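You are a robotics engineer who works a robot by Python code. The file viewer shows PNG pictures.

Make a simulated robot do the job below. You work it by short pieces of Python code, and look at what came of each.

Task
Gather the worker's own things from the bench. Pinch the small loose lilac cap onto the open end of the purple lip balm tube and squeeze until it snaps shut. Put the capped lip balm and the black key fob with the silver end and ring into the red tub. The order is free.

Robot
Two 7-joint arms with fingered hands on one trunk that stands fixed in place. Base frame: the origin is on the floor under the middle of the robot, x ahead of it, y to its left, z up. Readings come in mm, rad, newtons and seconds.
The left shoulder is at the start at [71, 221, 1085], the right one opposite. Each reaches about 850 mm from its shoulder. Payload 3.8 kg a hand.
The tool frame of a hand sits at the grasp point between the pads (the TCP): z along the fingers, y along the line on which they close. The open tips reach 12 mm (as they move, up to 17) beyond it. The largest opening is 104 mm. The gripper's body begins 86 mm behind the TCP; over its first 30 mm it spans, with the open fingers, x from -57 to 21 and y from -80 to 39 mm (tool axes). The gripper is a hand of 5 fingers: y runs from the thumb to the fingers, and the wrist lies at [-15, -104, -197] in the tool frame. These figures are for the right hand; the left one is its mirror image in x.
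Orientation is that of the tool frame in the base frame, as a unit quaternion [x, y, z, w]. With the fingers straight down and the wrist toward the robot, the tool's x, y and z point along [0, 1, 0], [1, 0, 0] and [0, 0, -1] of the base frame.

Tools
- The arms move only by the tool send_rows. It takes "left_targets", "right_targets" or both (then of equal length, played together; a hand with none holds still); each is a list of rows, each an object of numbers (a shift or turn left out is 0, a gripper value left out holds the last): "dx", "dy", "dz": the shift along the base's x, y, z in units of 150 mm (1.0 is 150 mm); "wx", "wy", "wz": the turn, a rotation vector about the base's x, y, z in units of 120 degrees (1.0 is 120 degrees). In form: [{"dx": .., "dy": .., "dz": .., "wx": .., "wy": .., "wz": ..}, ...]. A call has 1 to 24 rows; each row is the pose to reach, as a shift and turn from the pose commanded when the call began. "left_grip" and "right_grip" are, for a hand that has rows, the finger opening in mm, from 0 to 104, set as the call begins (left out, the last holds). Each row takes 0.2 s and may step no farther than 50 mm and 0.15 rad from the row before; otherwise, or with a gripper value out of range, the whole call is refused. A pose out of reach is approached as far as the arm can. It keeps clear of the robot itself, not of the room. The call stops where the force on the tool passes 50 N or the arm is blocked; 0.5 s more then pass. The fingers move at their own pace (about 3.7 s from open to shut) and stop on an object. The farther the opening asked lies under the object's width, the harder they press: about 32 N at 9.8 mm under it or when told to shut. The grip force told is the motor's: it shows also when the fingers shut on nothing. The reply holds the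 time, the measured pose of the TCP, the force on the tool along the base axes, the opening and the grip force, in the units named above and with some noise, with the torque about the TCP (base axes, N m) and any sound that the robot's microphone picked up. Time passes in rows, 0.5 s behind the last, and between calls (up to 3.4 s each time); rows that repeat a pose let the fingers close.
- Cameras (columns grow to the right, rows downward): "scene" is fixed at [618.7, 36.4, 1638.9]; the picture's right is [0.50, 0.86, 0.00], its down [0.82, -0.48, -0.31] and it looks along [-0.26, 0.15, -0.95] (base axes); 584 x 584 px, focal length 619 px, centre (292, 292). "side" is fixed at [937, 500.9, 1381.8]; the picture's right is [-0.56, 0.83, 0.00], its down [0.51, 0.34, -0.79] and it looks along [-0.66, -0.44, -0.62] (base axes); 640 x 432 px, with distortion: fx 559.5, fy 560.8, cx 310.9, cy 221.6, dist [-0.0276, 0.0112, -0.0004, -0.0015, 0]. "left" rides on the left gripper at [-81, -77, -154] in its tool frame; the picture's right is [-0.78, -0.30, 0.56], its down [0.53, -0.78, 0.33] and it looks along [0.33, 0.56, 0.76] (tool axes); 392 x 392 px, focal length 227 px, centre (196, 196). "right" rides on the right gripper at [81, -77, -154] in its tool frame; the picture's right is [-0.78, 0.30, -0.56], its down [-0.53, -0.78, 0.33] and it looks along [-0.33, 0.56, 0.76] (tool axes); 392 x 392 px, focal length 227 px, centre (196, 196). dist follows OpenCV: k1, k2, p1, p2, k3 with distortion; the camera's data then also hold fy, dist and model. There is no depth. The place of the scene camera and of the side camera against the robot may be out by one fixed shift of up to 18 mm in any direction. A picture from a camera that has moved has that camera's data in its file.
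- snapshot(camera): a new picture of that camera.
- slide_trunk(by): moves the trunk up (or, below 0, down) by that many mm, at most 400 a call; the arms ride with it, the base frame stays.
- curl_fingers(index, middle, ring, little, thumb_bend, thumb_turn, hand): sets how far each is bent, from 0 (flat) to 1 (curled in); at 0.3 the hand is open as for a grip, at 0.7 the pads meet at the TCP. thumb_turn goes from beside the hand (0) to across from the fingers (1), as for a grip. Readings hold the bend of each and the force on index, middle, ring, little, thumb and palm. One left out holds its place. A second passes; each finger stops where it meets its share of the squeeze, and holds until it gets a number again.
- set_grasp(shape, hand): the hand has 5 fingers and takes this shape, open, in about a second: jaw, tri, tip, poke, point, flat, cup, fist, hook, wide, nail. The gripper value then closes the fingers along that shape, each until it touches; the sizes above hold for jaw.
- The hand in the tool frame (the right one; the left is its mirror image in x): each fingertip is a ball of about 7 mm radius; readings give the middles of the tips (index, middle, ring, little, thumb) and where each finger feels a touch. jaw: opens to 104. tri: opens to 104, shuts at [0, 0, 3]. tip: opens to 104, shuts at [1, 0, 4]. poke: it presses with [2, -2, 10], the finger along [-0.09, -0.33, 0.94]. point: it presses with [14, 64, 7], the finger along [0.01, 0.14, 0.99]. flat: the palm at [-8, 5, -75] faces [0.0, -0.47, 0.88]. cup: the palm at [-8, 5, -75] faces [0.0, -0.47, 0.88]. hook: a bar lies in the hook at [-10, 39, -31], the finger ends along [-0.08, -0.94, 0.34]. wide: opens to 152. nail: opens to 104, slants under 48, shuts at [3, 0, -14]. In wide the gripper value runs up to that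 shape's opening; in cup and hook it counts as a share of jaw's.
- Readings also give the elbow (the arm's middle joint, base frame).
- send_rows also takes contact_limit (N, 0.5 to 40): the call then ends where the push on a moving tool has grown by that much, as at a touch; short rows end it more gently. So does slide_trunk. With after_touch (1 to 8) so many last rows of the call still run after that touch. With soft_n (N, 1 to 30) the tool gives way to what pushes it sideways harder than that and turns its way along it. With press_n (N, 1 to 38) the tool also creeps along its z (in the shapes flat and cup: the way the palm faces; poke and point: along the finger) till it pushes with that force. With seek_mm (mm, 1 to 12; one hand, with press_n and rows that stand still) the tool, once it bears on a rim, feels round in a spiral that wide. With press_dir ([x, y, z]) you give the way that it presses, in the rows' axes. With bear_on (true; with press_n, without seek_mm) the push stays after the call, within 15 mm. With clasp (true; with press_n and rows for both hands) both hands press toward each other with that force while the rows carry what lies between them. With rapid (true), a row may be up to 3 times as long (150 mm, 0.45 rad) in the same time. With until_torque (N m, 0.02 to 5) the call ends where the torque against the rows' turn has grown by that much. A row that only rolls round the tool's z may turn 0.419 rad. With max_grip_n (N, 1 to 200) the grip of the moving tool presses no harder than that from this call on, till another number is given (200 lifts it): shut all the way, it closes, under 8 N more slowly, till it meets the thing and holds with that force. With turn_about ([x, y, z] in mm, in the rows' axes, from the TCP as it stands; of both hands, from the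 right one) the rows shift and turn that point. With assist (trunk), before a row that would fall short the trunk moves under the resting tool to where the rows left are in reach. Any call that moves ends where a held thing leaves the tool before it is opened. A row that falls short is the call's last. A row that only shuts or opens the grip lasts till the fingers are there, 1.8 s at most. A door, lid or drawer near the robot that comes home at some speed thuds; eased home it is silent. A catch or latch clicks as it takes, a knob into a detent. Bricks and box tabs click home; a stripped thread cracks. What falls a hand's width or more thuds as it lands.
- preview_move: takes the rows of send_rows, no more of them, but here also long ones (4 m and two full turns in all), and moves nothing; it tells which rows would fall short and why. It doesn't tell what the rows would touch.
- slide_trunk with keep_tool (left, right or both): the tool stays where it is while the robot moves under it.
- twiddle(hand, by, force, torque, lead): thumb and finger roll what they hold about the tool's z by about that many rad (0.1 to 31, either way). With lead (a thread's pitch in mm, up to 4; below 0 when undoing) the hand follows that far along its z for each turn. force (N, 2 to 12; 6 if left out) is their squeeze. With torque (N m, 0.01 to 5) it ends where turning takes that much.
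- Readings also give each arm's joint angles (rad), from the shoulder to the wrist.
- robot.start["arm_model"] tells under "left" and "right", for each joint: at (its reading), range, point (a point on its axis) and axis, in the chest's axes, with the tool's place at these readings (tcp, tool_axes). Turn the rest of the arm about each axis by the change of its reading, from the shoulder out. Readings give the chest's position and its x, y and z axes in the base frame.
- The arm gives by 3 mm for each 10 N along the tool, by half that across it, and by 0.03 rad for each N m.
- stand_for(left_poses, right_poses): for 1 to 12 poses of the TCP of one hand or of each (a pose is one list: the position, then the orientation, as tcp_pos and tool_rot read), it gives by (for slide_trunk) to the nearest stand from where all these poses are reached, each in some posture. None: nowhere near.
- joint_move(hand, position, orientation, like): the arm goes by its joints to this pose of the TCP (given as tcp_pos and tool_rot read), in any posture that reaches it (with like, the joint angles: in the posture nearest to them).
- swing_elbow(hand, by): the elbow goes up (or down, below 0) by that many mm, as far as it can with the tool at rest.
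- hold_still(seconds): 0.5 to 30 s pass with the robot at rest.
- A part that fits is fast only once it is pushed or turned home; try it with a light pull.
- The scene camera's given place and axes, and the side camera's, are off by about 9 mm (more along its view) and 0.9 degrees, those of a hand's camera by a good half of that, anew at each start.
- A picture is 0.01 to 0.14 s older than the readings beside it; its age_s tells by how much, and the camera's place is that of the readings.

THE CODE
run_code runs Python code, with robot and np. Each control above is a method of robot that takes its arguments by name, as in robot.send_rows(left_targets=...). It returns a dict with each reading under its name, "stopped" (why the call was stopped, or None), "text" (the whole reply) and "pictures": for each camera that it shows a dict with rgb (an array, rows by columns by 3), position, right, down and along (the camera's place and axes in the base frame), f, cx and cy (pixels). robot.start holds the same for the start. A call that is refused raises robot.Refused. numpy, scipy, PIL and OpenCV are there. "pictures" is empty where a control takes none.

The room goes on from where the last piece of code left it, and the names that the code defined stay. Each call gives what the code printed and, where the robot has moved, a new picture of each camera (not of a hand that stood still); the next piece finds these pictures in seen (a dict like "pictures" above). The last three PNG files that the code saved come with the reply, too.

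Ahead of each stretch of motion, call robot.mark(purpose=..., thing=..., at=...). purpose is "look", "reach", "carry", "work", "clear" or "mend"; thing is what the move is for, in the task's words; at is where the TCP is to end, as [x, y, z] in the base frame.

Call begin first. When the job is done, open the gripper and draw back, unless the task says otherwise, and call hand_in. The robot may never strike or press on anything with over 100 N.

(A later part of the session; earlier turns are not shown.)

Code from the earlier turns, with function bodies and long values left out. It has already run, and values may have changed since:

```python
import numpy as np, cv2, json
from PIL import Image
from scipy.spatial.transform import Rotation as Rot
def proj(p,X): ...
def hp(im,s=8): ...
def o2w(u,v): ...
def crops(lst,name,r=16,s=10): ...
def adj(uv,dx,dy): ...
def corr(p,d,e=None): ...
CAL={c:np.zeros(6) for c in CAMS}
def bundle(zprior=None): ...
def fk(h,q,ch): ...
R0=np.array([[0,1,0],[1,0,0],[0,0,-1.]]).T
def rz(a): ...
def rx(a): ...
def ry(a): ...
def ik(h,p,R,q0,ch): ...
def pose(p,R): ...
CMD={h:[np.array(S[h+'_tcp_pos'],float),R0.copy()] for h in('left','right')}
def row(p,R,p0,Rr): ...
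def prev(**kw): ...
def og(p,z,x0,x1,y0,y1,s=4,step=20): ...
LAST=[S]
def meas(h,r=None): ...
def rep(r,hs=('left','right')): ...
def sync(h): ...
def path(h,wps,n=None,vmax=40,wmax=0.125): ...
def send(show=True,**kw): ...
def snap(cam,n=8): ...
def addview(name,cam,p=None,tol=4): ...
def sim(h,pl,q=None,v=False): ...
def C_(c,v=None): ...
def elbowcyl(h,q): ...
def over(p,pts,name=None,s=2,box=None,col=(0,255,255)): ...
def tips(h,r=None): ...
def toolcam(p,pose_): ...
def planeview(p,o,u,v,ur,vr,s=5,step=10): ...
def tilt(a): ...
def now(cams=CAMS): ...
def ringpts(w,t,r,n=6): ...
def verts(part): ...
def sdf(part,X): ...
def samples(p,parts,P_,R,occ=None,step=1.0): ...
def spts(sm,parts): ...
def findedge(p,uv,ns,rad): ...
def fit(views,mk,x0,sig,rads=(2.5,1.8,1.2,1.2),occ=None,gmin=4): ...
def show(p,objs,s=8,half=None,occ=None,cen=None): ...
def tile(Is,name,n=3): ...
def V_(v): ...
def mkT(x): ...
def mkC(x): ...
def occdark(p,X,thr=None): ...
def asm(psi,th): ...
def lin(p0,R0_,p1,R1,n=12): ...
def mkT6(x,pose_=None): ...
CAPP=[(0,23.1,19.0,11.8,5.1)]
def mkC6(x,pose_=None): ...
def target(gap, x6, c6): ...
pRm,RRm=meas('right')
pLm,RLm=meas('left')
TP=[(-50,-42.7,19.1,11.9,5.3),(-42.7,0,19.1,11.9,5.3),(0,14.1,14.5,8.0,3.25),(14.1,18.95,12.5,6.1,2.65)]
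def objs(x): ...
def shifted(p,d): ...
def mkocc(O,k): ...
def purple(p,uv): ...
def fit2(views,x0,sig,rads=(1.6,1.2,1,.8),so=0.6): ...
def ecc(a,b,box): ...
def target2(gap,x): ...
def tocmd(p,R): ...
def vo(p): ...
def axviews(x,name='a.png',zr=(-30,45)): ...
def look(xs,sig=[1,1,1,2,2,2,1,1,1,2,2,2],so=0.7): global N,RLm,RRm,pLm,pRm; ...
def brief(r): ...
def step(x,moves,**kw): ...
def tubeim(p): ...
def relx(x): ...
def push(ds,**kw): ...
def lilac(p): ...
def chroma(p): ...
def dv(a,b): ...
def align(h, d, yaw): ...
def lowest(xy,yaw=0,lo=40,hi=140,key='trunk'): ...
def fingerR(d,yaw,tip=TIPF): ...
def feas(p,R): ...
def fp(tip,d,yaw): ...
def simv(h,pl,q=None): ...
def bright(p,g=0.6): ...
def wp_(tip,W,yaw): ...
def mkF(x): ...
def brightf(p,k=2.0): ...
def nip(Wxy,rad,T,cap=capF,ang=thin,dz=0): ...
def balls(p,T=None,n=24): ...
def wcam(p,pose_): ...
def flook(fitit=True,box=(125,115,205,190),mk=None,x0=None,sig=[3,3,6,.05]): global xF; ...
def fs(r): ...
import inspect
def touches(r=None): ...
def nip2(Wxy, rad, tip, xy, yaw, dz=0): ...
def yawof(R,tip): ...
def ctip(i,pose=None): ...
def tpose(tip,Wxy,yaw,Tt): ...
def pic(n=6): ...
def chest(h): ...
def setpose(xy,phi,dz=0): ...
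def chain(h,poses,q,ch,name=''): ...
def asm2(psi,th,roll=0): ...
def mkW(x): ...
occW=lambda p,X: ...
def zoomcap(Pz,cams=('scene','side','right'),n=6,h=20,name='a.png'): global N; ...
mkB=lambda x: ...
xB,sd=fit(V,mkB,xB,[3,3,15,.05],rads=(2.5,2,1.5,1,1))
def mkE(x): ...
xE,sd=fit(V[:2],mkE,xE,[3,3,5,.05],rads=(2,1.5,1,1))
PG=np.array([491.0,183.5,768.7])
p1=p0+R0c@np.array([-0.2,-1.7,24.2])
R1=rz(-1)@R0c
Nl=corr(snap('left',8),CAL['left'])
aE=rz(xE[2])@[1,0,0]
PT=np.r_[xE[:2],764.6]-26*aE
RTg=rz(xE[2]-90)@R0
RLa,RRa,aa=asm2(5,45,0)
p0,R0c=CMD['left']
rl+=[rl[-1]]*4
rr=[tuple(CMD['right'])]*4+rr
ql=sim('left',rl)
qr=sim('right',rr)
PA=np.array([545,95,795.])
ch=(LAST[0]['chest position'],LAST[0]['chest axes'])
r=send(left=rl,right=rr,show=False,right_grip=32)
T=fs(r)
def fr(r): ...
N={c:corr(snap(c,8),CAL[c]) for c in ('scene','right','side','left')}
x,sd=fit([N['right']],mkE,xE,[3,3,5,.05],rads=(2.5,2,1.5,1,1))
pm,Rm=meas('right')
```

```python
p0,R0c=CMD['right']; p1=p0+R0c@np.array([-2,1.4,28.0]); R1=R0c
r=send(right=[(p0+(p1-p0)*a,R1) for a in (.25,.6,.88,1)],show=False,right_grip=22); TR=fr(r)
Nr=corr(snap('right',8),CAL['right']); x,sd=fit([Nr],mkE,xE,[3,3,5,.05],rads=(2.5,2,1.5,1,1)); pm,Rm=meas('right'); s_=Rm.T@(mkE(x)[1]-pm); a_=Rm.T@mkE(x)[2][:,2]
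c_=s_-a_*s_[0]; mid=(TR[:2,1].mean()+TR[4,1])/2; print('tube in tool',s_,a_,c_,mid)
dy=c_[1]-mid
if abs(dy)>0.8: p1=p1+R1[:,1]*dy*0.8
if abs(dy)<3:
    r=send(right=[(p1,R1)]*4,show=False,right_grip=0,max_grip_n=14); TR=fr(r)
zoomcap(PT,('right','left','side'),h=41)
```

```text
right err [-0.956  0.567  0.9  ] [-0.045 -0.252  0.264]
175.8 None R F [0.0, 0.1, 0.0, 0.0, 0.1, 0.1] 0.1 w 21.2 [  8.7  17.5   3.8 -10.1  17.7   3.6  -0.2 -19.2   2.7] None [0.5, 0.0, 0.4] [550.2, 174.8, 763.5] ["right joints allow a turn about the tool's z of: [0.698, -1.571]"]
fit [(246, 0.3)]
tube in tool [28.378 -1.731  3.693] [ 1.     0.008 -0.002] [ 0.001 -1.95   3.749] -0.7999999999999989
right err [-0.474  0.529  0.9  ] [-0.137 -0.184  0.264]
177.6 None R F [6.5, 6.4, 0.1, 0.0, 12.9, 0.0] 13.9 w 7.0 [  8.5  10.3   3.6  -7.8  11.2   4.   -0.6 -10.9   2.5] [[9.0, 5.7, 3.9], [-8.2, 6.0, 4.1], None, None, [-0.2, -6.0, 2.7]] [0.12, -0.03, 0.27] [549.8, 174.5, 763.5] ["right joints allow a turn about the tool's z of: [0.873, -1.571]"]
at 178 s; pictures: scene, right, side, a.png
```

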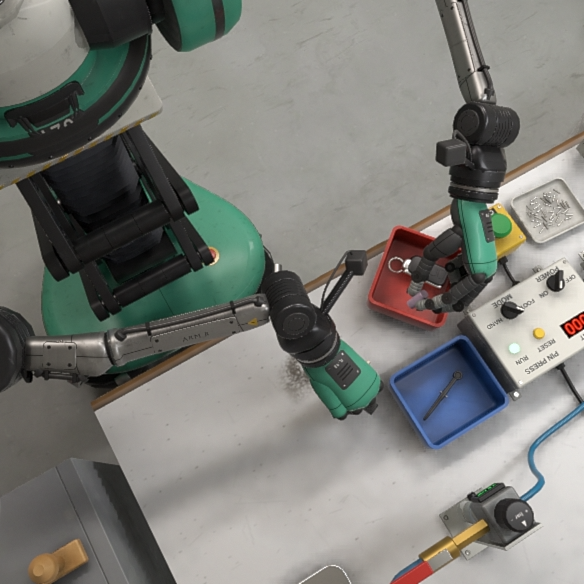

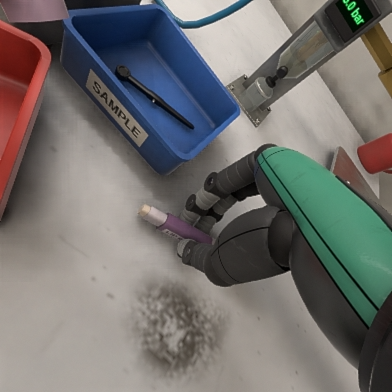

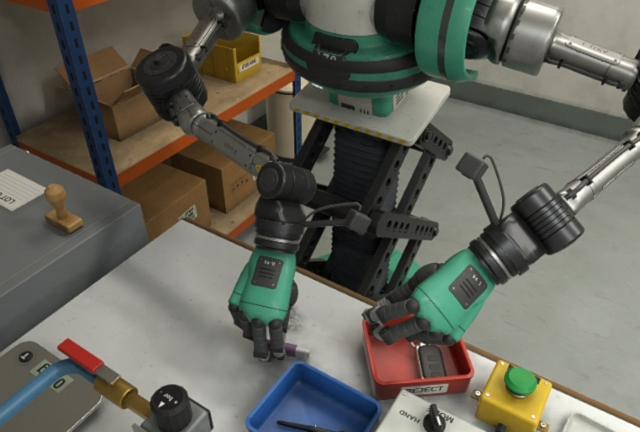

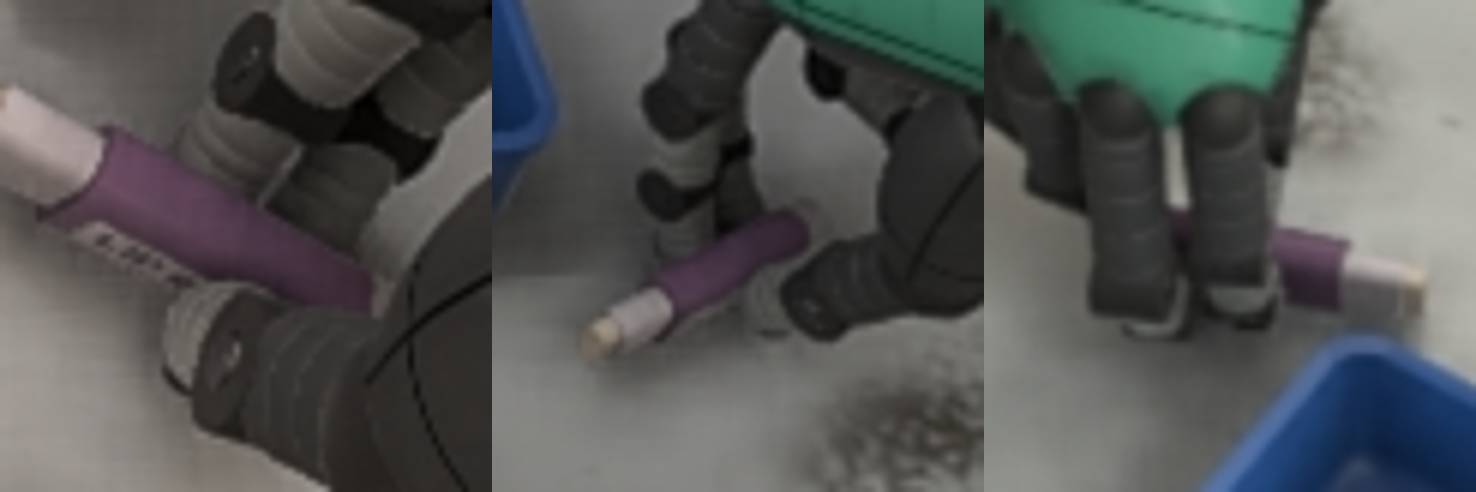

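```python
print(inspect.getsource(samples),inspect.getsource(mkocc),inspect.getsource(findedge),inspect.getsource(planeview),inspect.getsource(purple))
RTR=np.array([[0,0,1.],[0,1,0],[-1,0,0]])
PA=np.array([545,100,797.])
def leftfor(gap,PR=PA,RR=RRa):
    return PR+RR@np.array([28.4+gap,0,3.7])-RLa@np.array([0,0,19.]),RLa
p0,R0c=CMD['right']
rr=path('right',[(p0+[0,-6,18],R0c),(PA,RRa)],n=12); rr+=[rr[-1]]*3
rl=path('left',[leftfor(70),leftfor(33)],n=11); rl=[tuple(CMD['left'])]*4+rl
print(prev(left=rl,right=rr)); simv('left',rl); sim('right',rr)
```

```text
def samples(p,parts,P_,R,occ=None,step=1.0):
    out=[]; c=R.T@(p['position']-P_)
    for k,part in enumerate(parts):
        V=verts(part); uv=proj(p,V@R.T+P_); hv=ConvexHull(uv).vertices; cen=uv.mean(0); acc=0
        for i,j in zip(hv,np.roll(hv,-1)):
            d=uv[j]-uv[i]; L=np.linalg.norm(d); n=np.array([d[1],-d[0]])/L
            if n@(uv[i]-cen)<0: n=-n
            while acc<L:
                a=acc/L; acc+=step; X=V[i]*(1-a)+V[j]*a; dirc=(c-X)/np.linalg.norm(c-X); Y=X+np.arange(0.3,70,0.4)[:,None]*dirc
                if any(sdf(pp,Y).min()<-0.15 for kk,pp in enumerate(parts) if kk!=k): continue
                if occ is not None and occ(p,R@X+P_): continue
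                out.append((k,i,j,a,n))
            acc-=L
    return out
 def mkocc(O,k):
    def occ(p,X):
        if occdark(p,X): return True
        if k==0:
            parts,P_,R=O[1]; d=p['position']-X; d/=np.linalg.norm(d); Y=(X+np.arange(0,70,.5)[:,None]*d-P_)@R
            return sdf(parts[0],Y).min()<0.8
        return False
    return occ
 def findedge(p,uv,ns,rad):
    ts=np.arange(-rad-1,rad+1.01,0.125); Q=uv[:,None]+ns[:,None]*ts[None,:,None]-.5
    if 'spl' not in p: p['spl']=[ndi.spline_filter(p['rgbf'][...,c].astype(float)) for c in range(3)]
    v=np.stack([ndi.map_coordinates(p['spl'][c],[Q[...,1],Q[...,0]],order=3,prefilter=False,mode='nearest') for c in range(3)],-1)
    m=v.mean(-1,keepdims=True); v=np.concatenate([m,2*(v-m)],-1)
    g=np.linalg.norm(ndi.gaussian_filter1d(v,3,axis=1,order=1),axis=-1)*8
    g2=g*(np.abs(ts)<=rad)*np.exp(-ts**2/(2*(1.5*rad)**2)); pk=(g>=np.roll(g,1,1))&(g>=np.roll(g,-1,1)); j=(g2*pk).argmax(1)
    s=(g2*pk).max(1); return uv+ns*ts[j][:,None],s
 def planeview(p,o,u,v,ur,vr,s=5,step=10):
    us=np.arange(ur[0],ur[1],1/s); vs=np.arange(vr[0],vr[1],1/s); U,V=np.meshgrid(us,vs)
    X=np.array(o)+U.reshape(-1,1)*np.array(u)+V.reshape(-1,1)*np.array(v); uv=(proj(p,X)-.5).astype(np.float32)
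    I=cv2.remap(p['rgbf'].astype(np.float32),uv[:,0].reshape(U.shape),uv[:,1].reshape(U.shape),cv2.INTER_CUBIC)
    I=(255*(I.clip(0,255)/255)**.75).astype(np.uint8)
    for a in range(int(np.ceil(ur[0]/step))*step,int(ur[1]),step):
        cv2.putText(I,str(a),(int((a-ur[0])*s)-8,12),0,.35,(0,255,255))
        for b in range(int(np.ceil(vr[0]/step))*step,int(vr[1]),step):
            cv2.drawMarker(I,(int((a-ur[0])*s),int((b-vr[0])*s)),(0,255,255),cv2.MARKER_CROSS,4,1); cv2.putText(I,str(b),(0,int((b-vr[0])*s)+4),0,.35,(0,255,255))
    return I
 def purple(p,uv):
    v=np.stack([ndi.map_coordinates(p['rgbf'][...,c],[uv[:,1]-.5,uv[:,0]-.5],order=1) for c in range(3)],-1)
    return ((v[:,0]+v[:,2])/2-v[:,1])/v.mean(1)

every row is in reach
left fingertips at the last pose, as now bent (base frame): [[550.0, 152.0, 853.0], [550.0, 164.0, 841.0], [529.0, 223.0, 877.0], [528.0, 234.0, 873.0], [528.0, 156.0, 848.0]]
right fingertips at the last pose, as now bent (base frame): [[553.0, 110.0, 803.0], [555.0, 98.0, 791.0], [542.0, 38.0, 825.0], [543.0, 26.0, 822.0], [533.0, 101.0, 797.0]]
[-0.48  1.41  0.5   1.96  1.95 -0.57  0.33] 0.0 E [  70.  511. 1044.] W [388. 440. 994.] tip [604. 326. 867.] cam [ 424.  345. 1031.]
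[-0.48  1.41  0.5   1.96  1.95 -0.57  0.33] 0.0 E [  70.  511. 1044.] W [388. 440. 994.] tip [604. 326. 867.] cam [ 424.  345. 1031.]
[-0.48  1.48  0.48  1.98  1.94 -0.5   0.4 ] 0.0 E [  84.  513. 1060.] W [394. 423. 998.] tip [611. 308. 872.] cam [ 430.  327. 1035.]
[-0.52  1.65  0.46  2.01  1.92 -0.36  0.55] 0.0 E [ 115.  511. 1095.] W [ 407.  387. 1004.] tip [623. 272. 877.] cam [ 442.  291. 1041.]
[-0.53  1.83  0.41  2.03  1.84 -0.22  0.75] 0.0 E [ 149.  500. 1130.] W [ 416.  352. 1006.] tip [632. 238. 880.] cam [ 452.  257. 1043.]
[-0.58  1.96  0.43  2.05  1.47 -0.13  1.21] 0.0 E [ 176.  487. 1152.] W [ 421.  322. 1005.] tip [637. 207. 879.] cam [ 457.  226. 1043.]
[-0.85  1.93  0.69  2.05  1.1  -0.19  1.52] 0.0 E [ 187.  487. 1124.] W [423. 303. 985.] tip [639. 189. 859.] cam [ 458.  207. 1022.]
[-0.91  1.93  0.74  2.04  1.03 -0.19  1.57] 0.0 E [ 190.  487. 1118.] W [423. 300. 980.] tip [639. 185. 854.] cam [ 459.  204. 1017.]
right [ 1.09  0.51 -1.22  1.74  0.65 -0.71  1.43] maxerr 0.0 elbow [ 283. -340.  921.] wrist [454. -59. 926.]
at 178 s; pictures: scene, side
```

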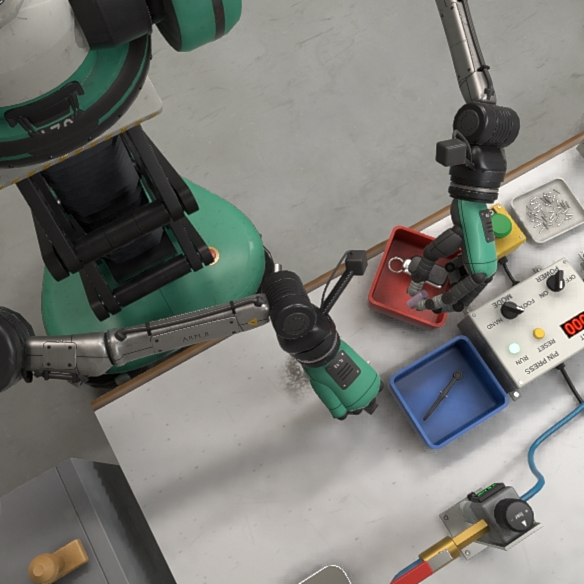

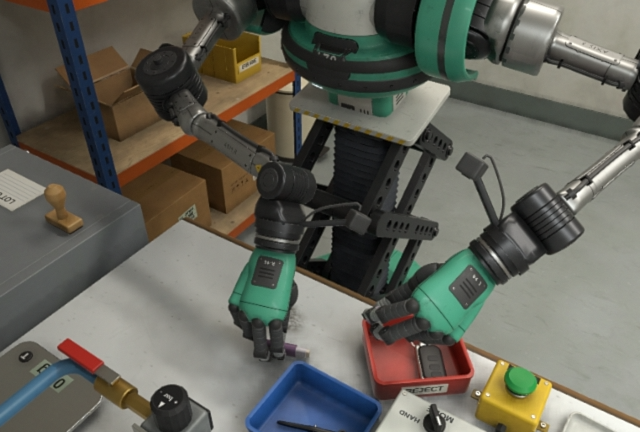

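```python
robot.mark(purpose="carry",thing="lilac cap onto the purple lip balm tube",at=[float(v) for v in leftfor(33)[0]])
r=robot.swing_elbow(hand='left',by=-130); T=fs(r); print(r['left_joint angles'],r['left_elbow']); sync('left')
rl=path('left',[leftfor(70),leftfor(34)],n=11); rl=[tuple(CMD['left'])]*4+rl
pv=prev(left=rl,right=rr); print(pv); q=sim('left',rl)
if pv.startswith('every') and q[5]<-0.35:
    r=send(left=rl,right=rr,show=False); T=fs(r); TR=fr(r); print(r['left_joint angles'],r['right_joint angles'])
    PJ=PA+RRa@np.array([50,0,3.7])
    N={c:corr(snap(c,8),CAL[c]) for c in ('right','left','scene','side')}; Is=[]
    for c in N:
        u=proj(N[c],PJ)[0].astype(int); h=48; Is.append(over(bright(N[c],.8),[],None,7,(u[0]-h,u[1]-h,u[0]+h,u[1]+h)))
    tile(Is,'a.png',2)
```

```text
179.0 None bend [0.68, 0.68, 1.0] F [4.0, 3.8, 0.0] [-8.2  9.1  4.   8.5  9.8  4. ] r [232.3 231.5] d 16.7 [[-5.3, 5.9, 4.1], [8.6, 5.1, 3.3], None, None, [-0.3, -6.4, 3.1]] None [505.0, 300.7, 863.0]
[0.016, 0.948, 0.309, 1.958, 1.518, -0.993, 0.431] [65.3, 463.6, 919.1]
every row is in reach
left fingertips at the last pose, as now bent (base frame): [[550.0, 152.0, 855.0], [550.0, 164.0, 843.0], [530.0, 223.0, 880.0], [529.0, 234.0, 876.0], [528.0, 156.0, 850.0]]
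right fingertips at the last pose, as now bent (base frame): [[553.0, 110.0, 803.0], [554.0, 97.0, 789.0], [544.0, 36.0, 827.0], [545.0, 23.0, 823.0], [533.0, 101.0, 797.0]]
left [ 0.38  0.82 -0.2   2.04  1.07 -0.95  0.83] maxerr 0.0 elbow [134. 431. 891.] wrist [423. 300. 981.]
left err [ 0.445 -0.846  0.258] [-0.108 -0.008 -0.349]
right err [-0.2  0.7  3.7] [-0.425 -0.196 -0.338]
182.5 None bend [0.68, 0.68, 1.0] F [3.8, 3.4, 0.0] [-8.2  9.1  4.   8.5  9.8  4. ] r [232.3 231.5] d 16.7 [[-4.6, 4.6, 3.7], [8.0, 4.4, 4.3], None, None, [0.1, -5.9, 2.9]] None [540.2, 159.1, 852.2]
182.5 None R F [7.3, 6.2, 0.0, 0.0, 13.6, 0.1] 14.8 w 6.5 [  8.5  10.3   3.6 -10.3  10.4   3.9  -0.6 -10.9   2.5] [[8.6, 4.9, 3.2], [-10.2, 5.3, 3.7], None, None, [0.3, -5.9, 3.3]] [-0.8, -0.1, -0.7] [544.8, 100.7, 800.7] ["left joints allow a turn about the tool's z of: [3.316, -2.443]", "right joints allow a turn about the tool's z of: [2.618, -0.524]"]
[0.4, 0.845, -0.22, 2.037, 1.087, -0.927, 0.841] [1.082, 0.511, -1.21, 1.752, 0.634, -0.724, 1.438]
at 182 s; pictures: scene, right, left, side, a.png
```

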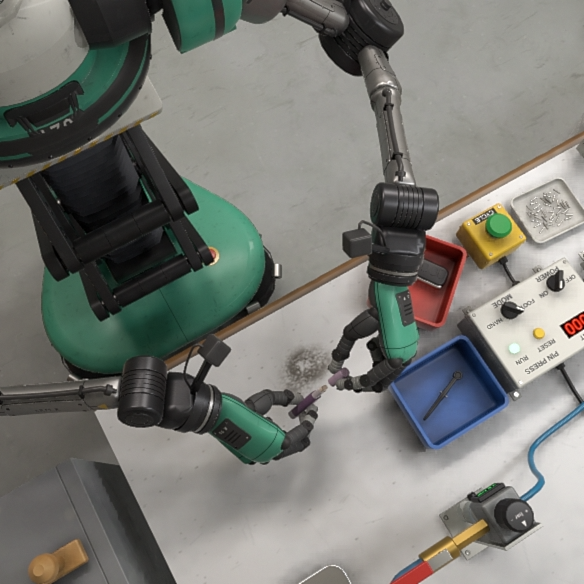

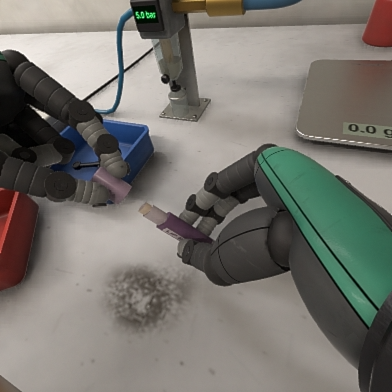

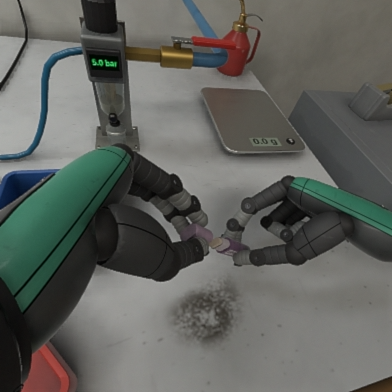

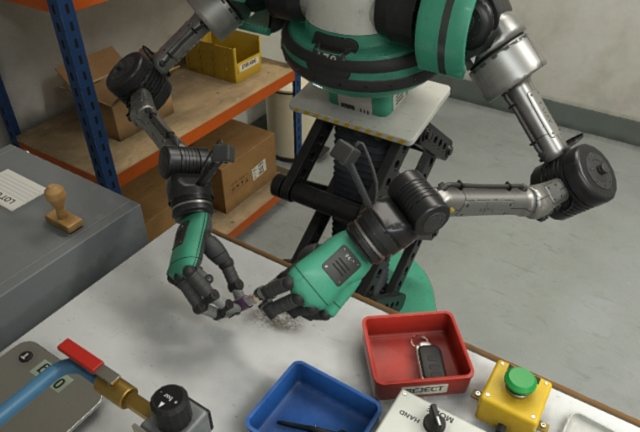

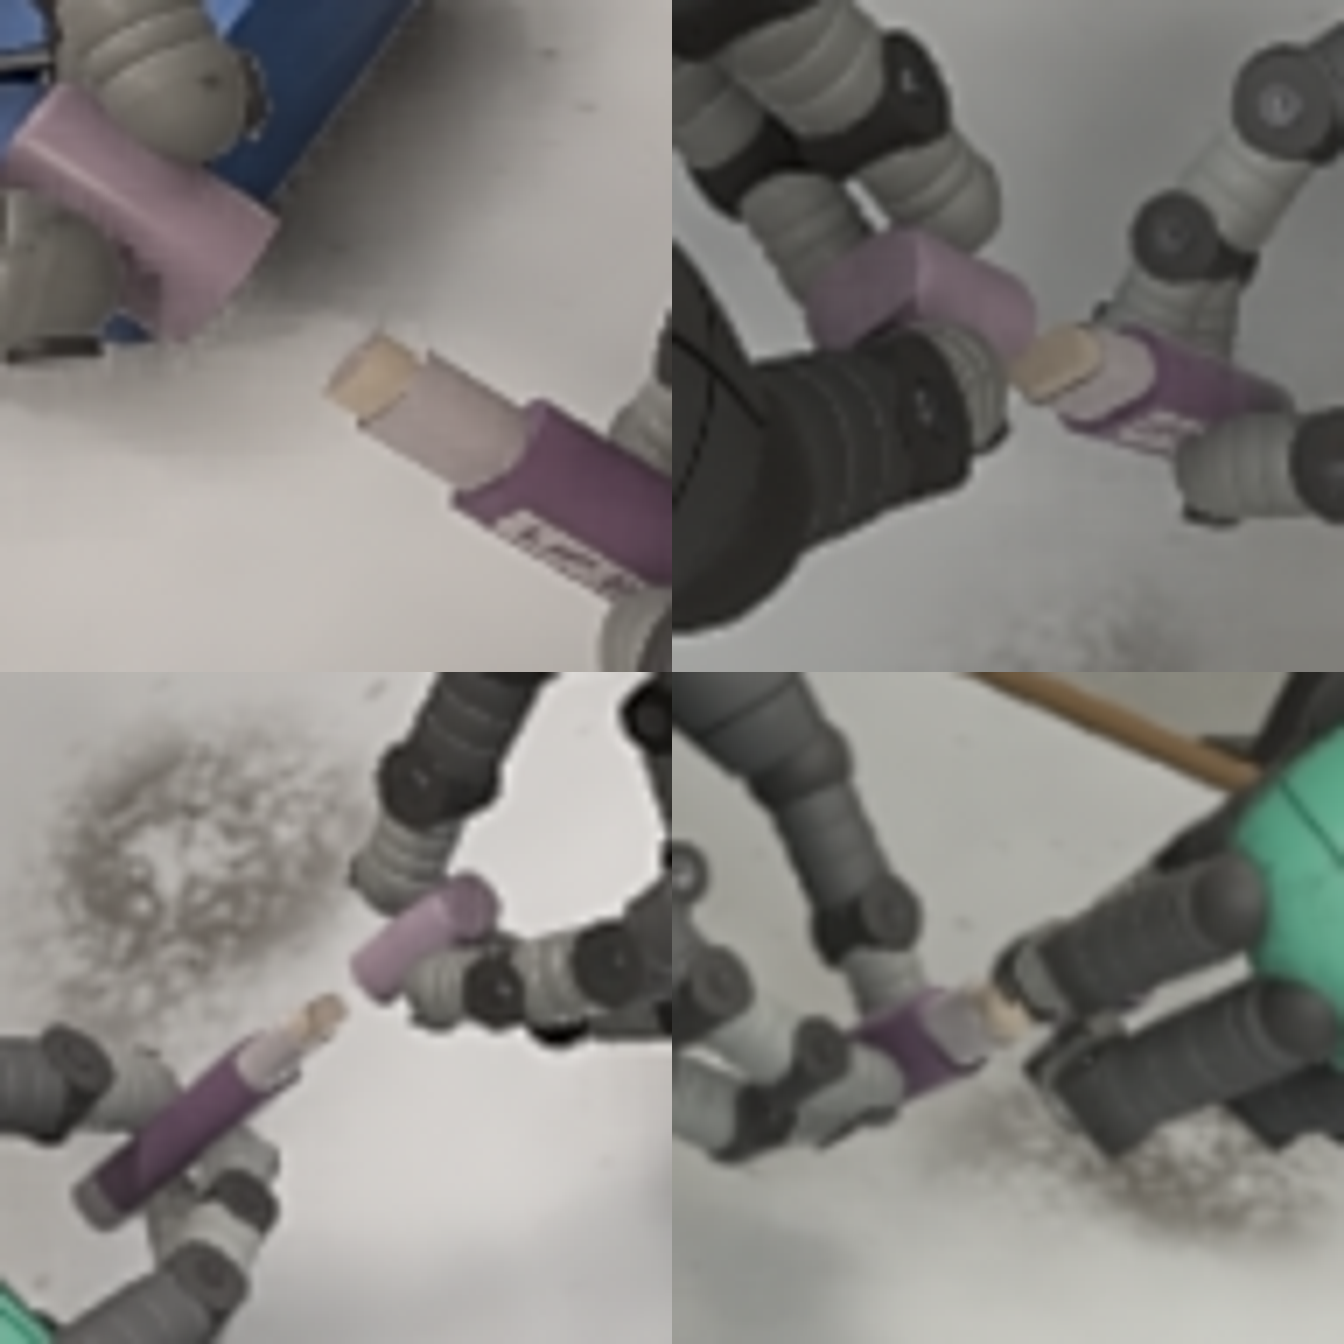

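```python
def objs(x):
    return [(TP,pRm+RRm@x[:3],RRm@RTR@Rot.from_rotvec(np.radians(x[3:6])).as_matrix()),mkC6(x[6:12],(pLm,RLm))]
def mkocc(O,k):
    S=np.vstack([tips('left')[[0,1,4]],tips('right')[[0,1,4]],pLm+RLm@np.array([0,-17,-5]),pLm+RLm@np.array([0,-24,-14]),pRm+RRm@np.array([0,-17,-5]),pRm+RRm@np.array([0,-24,-14])]); rad=np.array([7.3,7.3,8.3,7.3,7.3,8.3,10.5,11.5,10.5,11.5])
    def occ(p,X):
        if occdark(p,X): return True
        d=p['position']-X; d/=np.linalg.norm(d); t=((S-X)@d).clip(2,None)
        if (np.linalg.norm(X+t[:,None]*d-S,axis=1)<rad).any(): return True
        if k==0:
            parts,P_,R=O[1]; Y=(X+np.arange(0,70,.5)[:,None]*d-P_)@R
            return sdf(parts[0],Y).min()<0.8
        return False
    return occ
def look(xs,sig=[1,1,1,2,2,2,1,1,1,2,2,2],so=0.8,n=10):
    global N,pRm,RRm,pLm,RLm
    pRm,RRm=meas('right'); pLm,RLm=meas('left'); N={c:corr(snap(c,n),CAL[c]) for c in ('left','right','scene')}
    N['right']['mask']=[[(209,225),(260,200),(260,290),(185,290),(190,243),(209,243)]]; N['left']['mask']=[]; N['scene']['mask']=[]
    return fit2([N['left'],N['right'],N['scene']],xs,sig,rads=(2.5,2,1.6,1.2,1,.8),so=so)
def axviews(x,name='b.png',zr=(-20,58)):
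    (_,Pt,Rt_),_=objs(x); Is=[]
    for i,c in enumerate(['left','right','scene']):
        p=shifted(N[c],x[12+2*i:14+2*i]); d=Pt-p['position']; u=np.cross(Rt_[:,2],d); u/=np.linalg.norm(u); print(c,'lateral dir in tube frame',Rt_.T@u)
        Is.append(planeview(p,Pt,u,-Rt_[:,2],(-20,20),(-zr[1],-zr[0]),13,5))
    Image.fromarray(np.hstack(Is)).save(name)
X0=np.array([28.4,0,3.7,0,0,0,0,0,19.1,0,0,0])
X=look(X0,so=1.5); axviews(X)
```

```text
[(0, 0, 105, 0.23), (0, 1, 54, 0.26), (1, 0, 154, 0.18), (1, 1, 62, 0.32), (2, 0, 114, 0.31), (2, 1, 37, 0.26)]
tube [26.026 -1.945  3.274  0.48   0.476 -0.361] cap [-0.254 -1.46  17.716 -0.044  0.393 -7.103] off [ 0.874  0.924 -0.666  0.664  0.808 -0.139]
cap in tube frame [-1.27   1.034 34.118 -0.569  0.286  7.566] +- [0.194 0.136 0.145 0.501 0.613 1.287]
left lateral dir in tube frame [-0.686 -0.727  0.   ]
right lateral dir in tube frame [-0.44  -0.898 -0.   ]
scene lateral dir in tube frame [ 0.129 -0.992 -0.   ]
at 182 s; pictures: b.png
```

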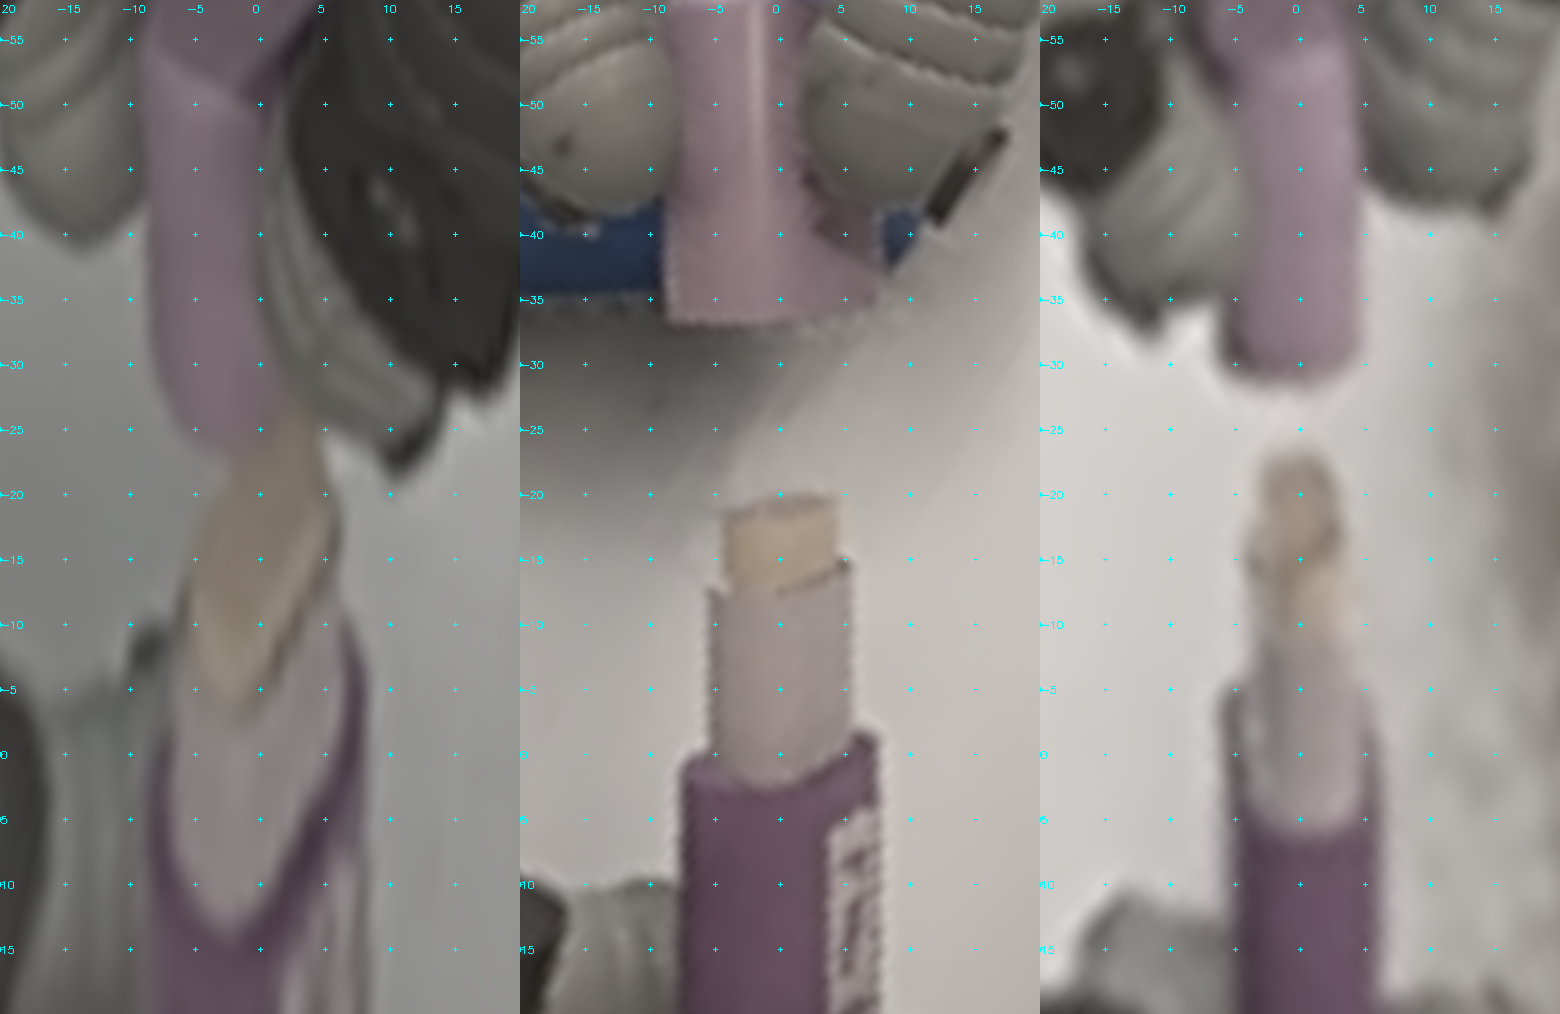

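```python
X=look(X[:12],sig=[1,1,1,2,2,4,1,1,1,3,3,6],so=1.5)
I=Image.open('a.png'); I.resize((1620,540),Image.LANCZOS).save('c.png')
```

```text
[(0, 0, 106, 0.27), (0, 1, 56, 0.35), (1, 0, 152, 0.22), (1, 1, 61, 0.35), (2, 0, 129, 0.37), (2, 1, 36, 0.28)]
tube [25.458 -3.301  3.462 -0.008  0.361  0.893] cap [-0.625 -2.958 17.437  0.039 -1.151 -8.329] off [ 0.311 -0.44  -0.522 -1.191  1.462  0.567]
cap in tube frame [-0.628  0.616 34.979 -0.16  -1.171  7.542] +- [0.214 0.142 0.187 0.53  0.791 1.287]
at 182 s; pictures: c.png
```

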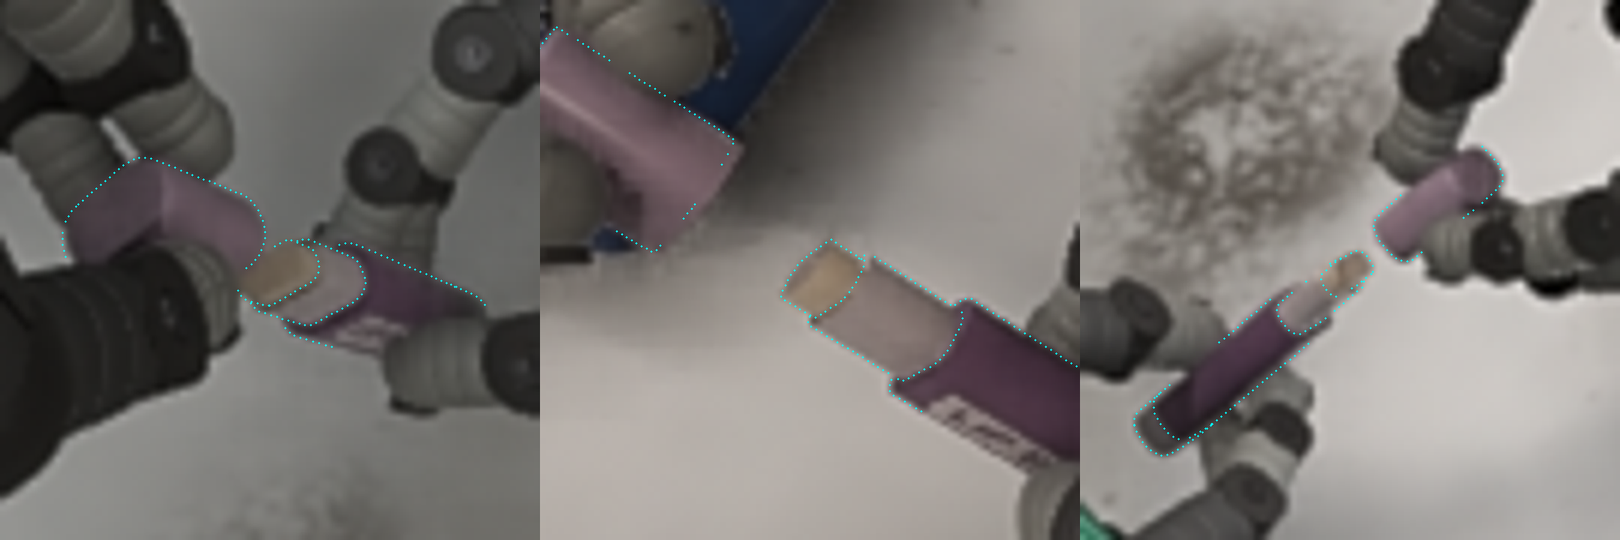

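```python
def lmove(X,rel,gap,rot=(0,0,0)):
    # left command that removes the lateral offset rel[:2] and the turn rot, and sets the gap
    (_,Pt,Rt_),(_,Pc,Rc)=objs(X); G=Rot.from_rotvec(-Rt_@np.radians(rot)).as_matrix(); p0,R0c=CMD['left']
    m=Pc-pLm; d=Rt_@np.array([-rel[0],-rel[1],gap-rel[2]]); return p0+m+d-G@m,G@R0c
robot.mark(purpose="work",thing="lilac cap onto the purple lip balm tube",at=[float(v) for v in leftfor(1)[0]])
p1,R1=lmove(X,[-1.0,0.85,34.4],22,(-0.3,-0.3,7.3))
rows=[x for i,x in enumerate(lin(*CMD['left'],p1,R1,10)) if i in(1,4,7,9)]
r=send(left=rows,show=False,contact_limit=2); T=fs(r); TR=fr(r)
X0=np.array([26.8,-1,3.5,0.2,0.4,0,-0.2,-0.8,18.3,0,-0.3,-7.6])
SG=[1,1,1,1.5,1.5,2,1,1,1,1.5,1.5,3]
X=look(X0,SG,so=1.5); axviews(X); Image.open('a.png').resize((1620,540),Image.LANCZOS).save('c.png')
```

```text
left err [-0.003  0.308 -0.048] [ 0.22   0.059 -0.127]
183.8 None bend [0.68, 0.68, 1.0] F [3.8, 3.4, 0.0] [-8.2  9.1  4.   8.5  9.8  4. ] r [232.3 231.5] d 16.7 [[-5.1, 4.5, 3.6], [7.4, 4.6, 4.0], None, None, [0.2, -5.4, 3.1]] None [539.7, 150.4, 844.2]
183.8 None R F [6.7, 7.0, 0.1, 0.1, 13.8, 0.1] 13.7 w 6.5 [  9.4  10.4   4.   -9.7  11.    4.   -0.6 -10.9   2.5] [[8.6, 5.9, 3.9], [-8.9, 6.2, 3.9], None, None, [0.3, -5.2, 3.4]] [0.1, -0.9, 0.0] [544.8, 100.8, 800.7] ["left joints allow a turn about the tool's z of: [3.316, -2.443]"]
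[(0, 0, 69, 0.26), (0, 1, 54, 0.33), (1, 0, 142, 0.22), (1, 1, 63, 0.34), (2, 0, 113, 0.34), (2, 1, 41, 0.32)]
tube [26.122 -2.043  4.177 -1.068  0.106  2.105] cap [ 0.513 -1.601 17.82  -0.253  4.321 -6.291] off [-2.366 -0.888  0.509 -0.601  0.792  0.897]
cap in tube frame [-0.858 -0.692 22.096  2.005  5.113 -2.764] +- [0.211 0.148 0.142 0.494 0.571 1.085]
left lateral dir in tube frame [-0.805 -0.593  0.   ]
right lateral dir in tube frame [-0.481 -0.877 -0.   ]
scene lateral dir in tube frame [ 0.065 -0.998 -0.   ]
at 184 s; pictures: scene, left, side, b.png, c.png
```

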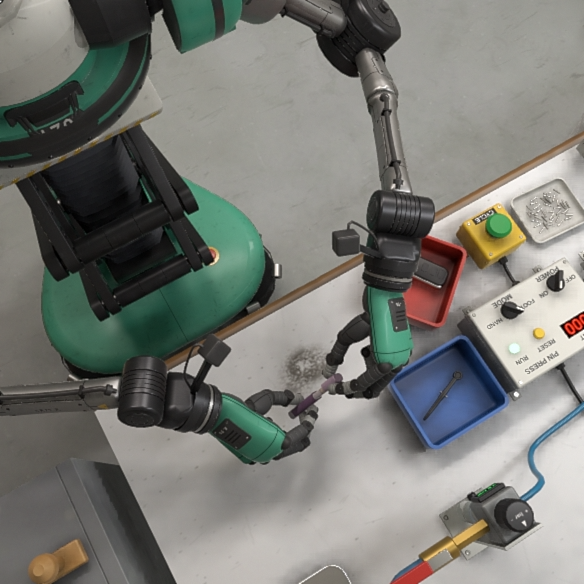

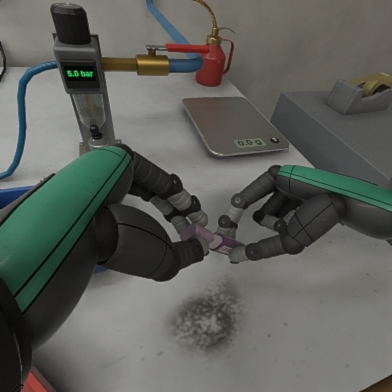

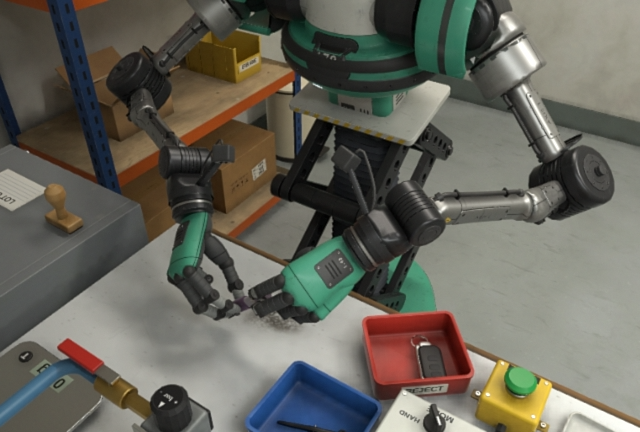

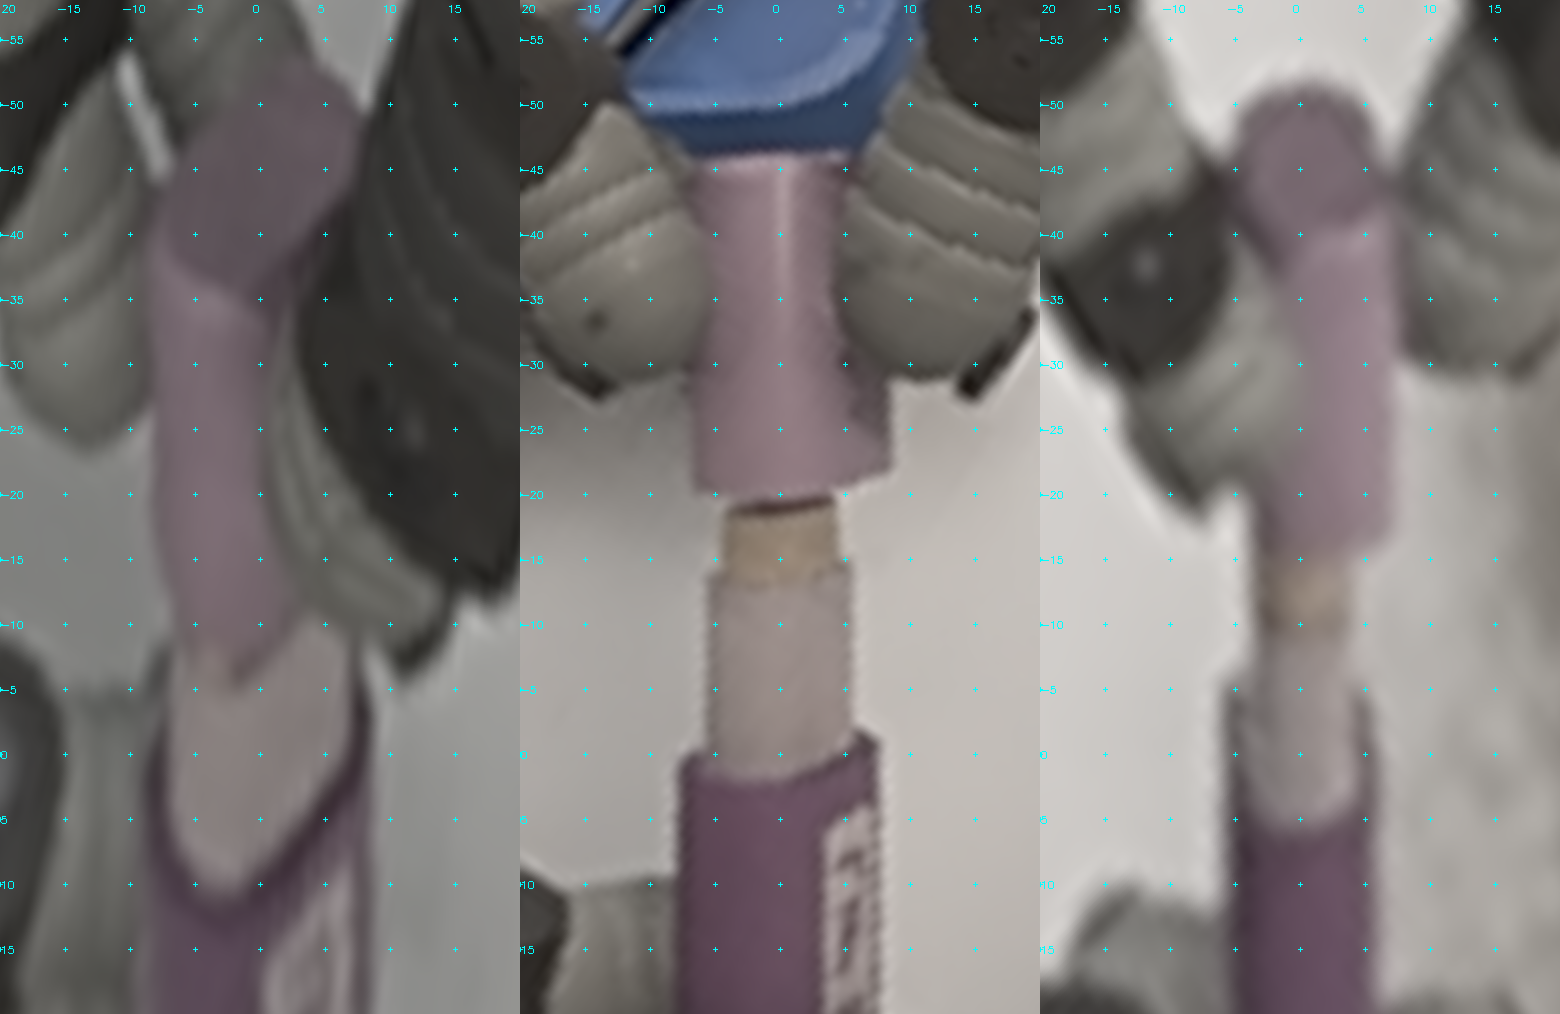

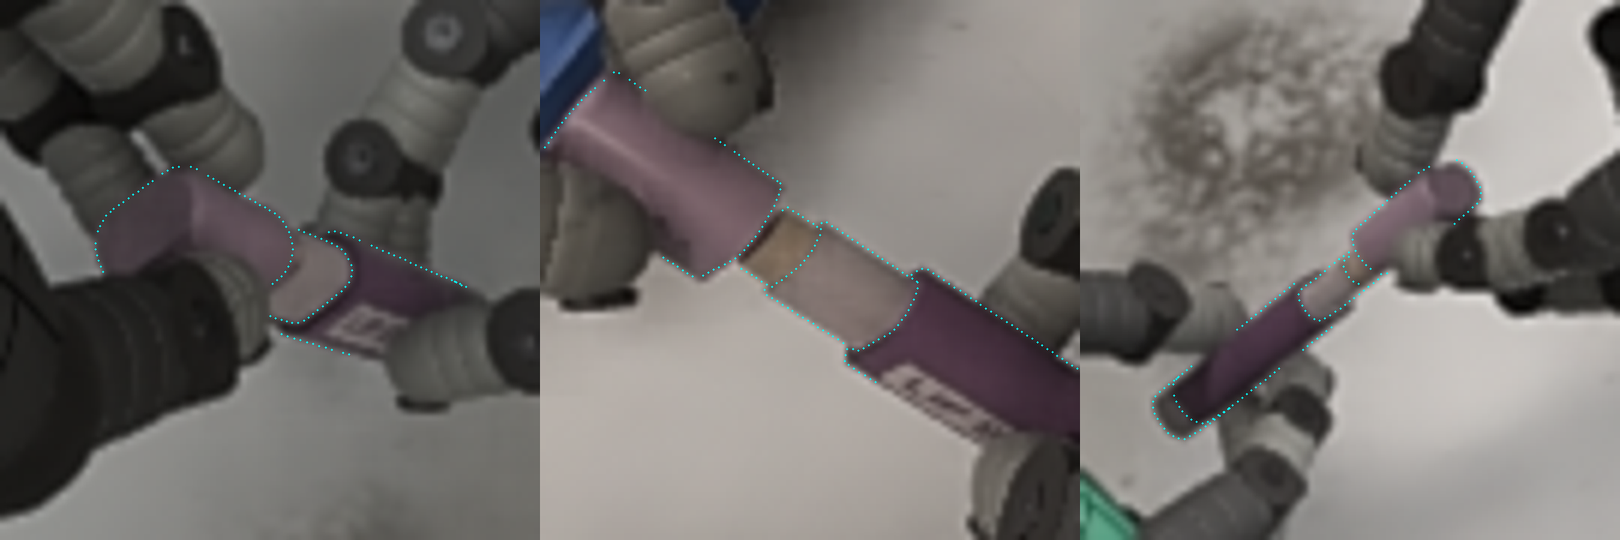

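```python
SG=[1,1,1,.4,.4,1.5,1,1,1,.4,.4,1.5]
for L in (23.1,23.7,24.3):
    CAPP[0]=(0,L,19.0,11.8,5.1)
    X=fit2([N['left'],N['right'],N['scene']],X0+np.r_[np.zeros(8),.4,0,0,0],SG,rads=(2.5,2,1.6,1.4,1.2,1.2),so=2)
axviews(X); Image.open('a.png').resize((1620,540),Image.LANCZOS).save('c.png')
```

```text
[(0, 0, 71, 0.29), (0, 1, 58, 0.41), (1, 0, 143, 0.26), (1, 1, 70, 0.48), (2, 0, 119, 0.41), (2, 1, 41, 0.36)]
tube [25.859 -3.025  3.667 -1.06   0.214  1.779] cap [-0.245 -2.511 18.211 -0.089  2.77  -6.227] off [-3.301 -1.468  0.45  -1.648  1.482  1.283]
cap in tube frame [-0.772 -0.706 21.951  1.7    3.476 -2.522] +- [0.202 0.136 0.146 0.358 0.584 1.058]
[(0, 0, 69, 0.27), (0, 1, 56, 0.37), (1, 0, 144, 0.26), (1, 1, 70, 0.35), (2, 0, 115, 0.4), (2, 1, 41, 0.42)]
tube [25.194 -2.524  4.156 -1.029  0.203  2.117] cap [ 0.06  -2.184 19.006 -0.085  1.992 -6.793] off [-2.987 -1.413 -0.265 -1.75   1.361  0.886]
cap in tube frame [-0.562 -0.831 21.826  1.618  2.703 -2.305] +- [0.198 0.136 0.14  0.349 0.522 1.054]
[(0, 0, 69, 0.28), (0, 1, 54, 0.37), (1, 0, 143, 0.26), (1, 1, 70, 0.31), (2, 0, 108, 0.4), (2, 1, 42, 0.44)]
tube [24.602 -1.719  4.697 -0.888  0.27   2.16 ] cap [ 0.418 -1.588 19.718  0.241  0.973 -6.822] off [-2.381 -1.098 -1.022 -1.491  1.051  0.33 ]
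cap in tube frame [-0.345 -0.949 21.713  1.073  1.645 -2.331] +- [0.203 0.139 0.143 0.369 0.497 0.998]
left lateral dir in tube frame [-0.805 -0.593 -0.   ]
right lateral dir in tube frame [-0.482 -0.876  0.   ]
scene lateral dir in tube frame [ 0.066 -0.998 -0.   ]
at 184 s; pictures: b.png, c.png
```

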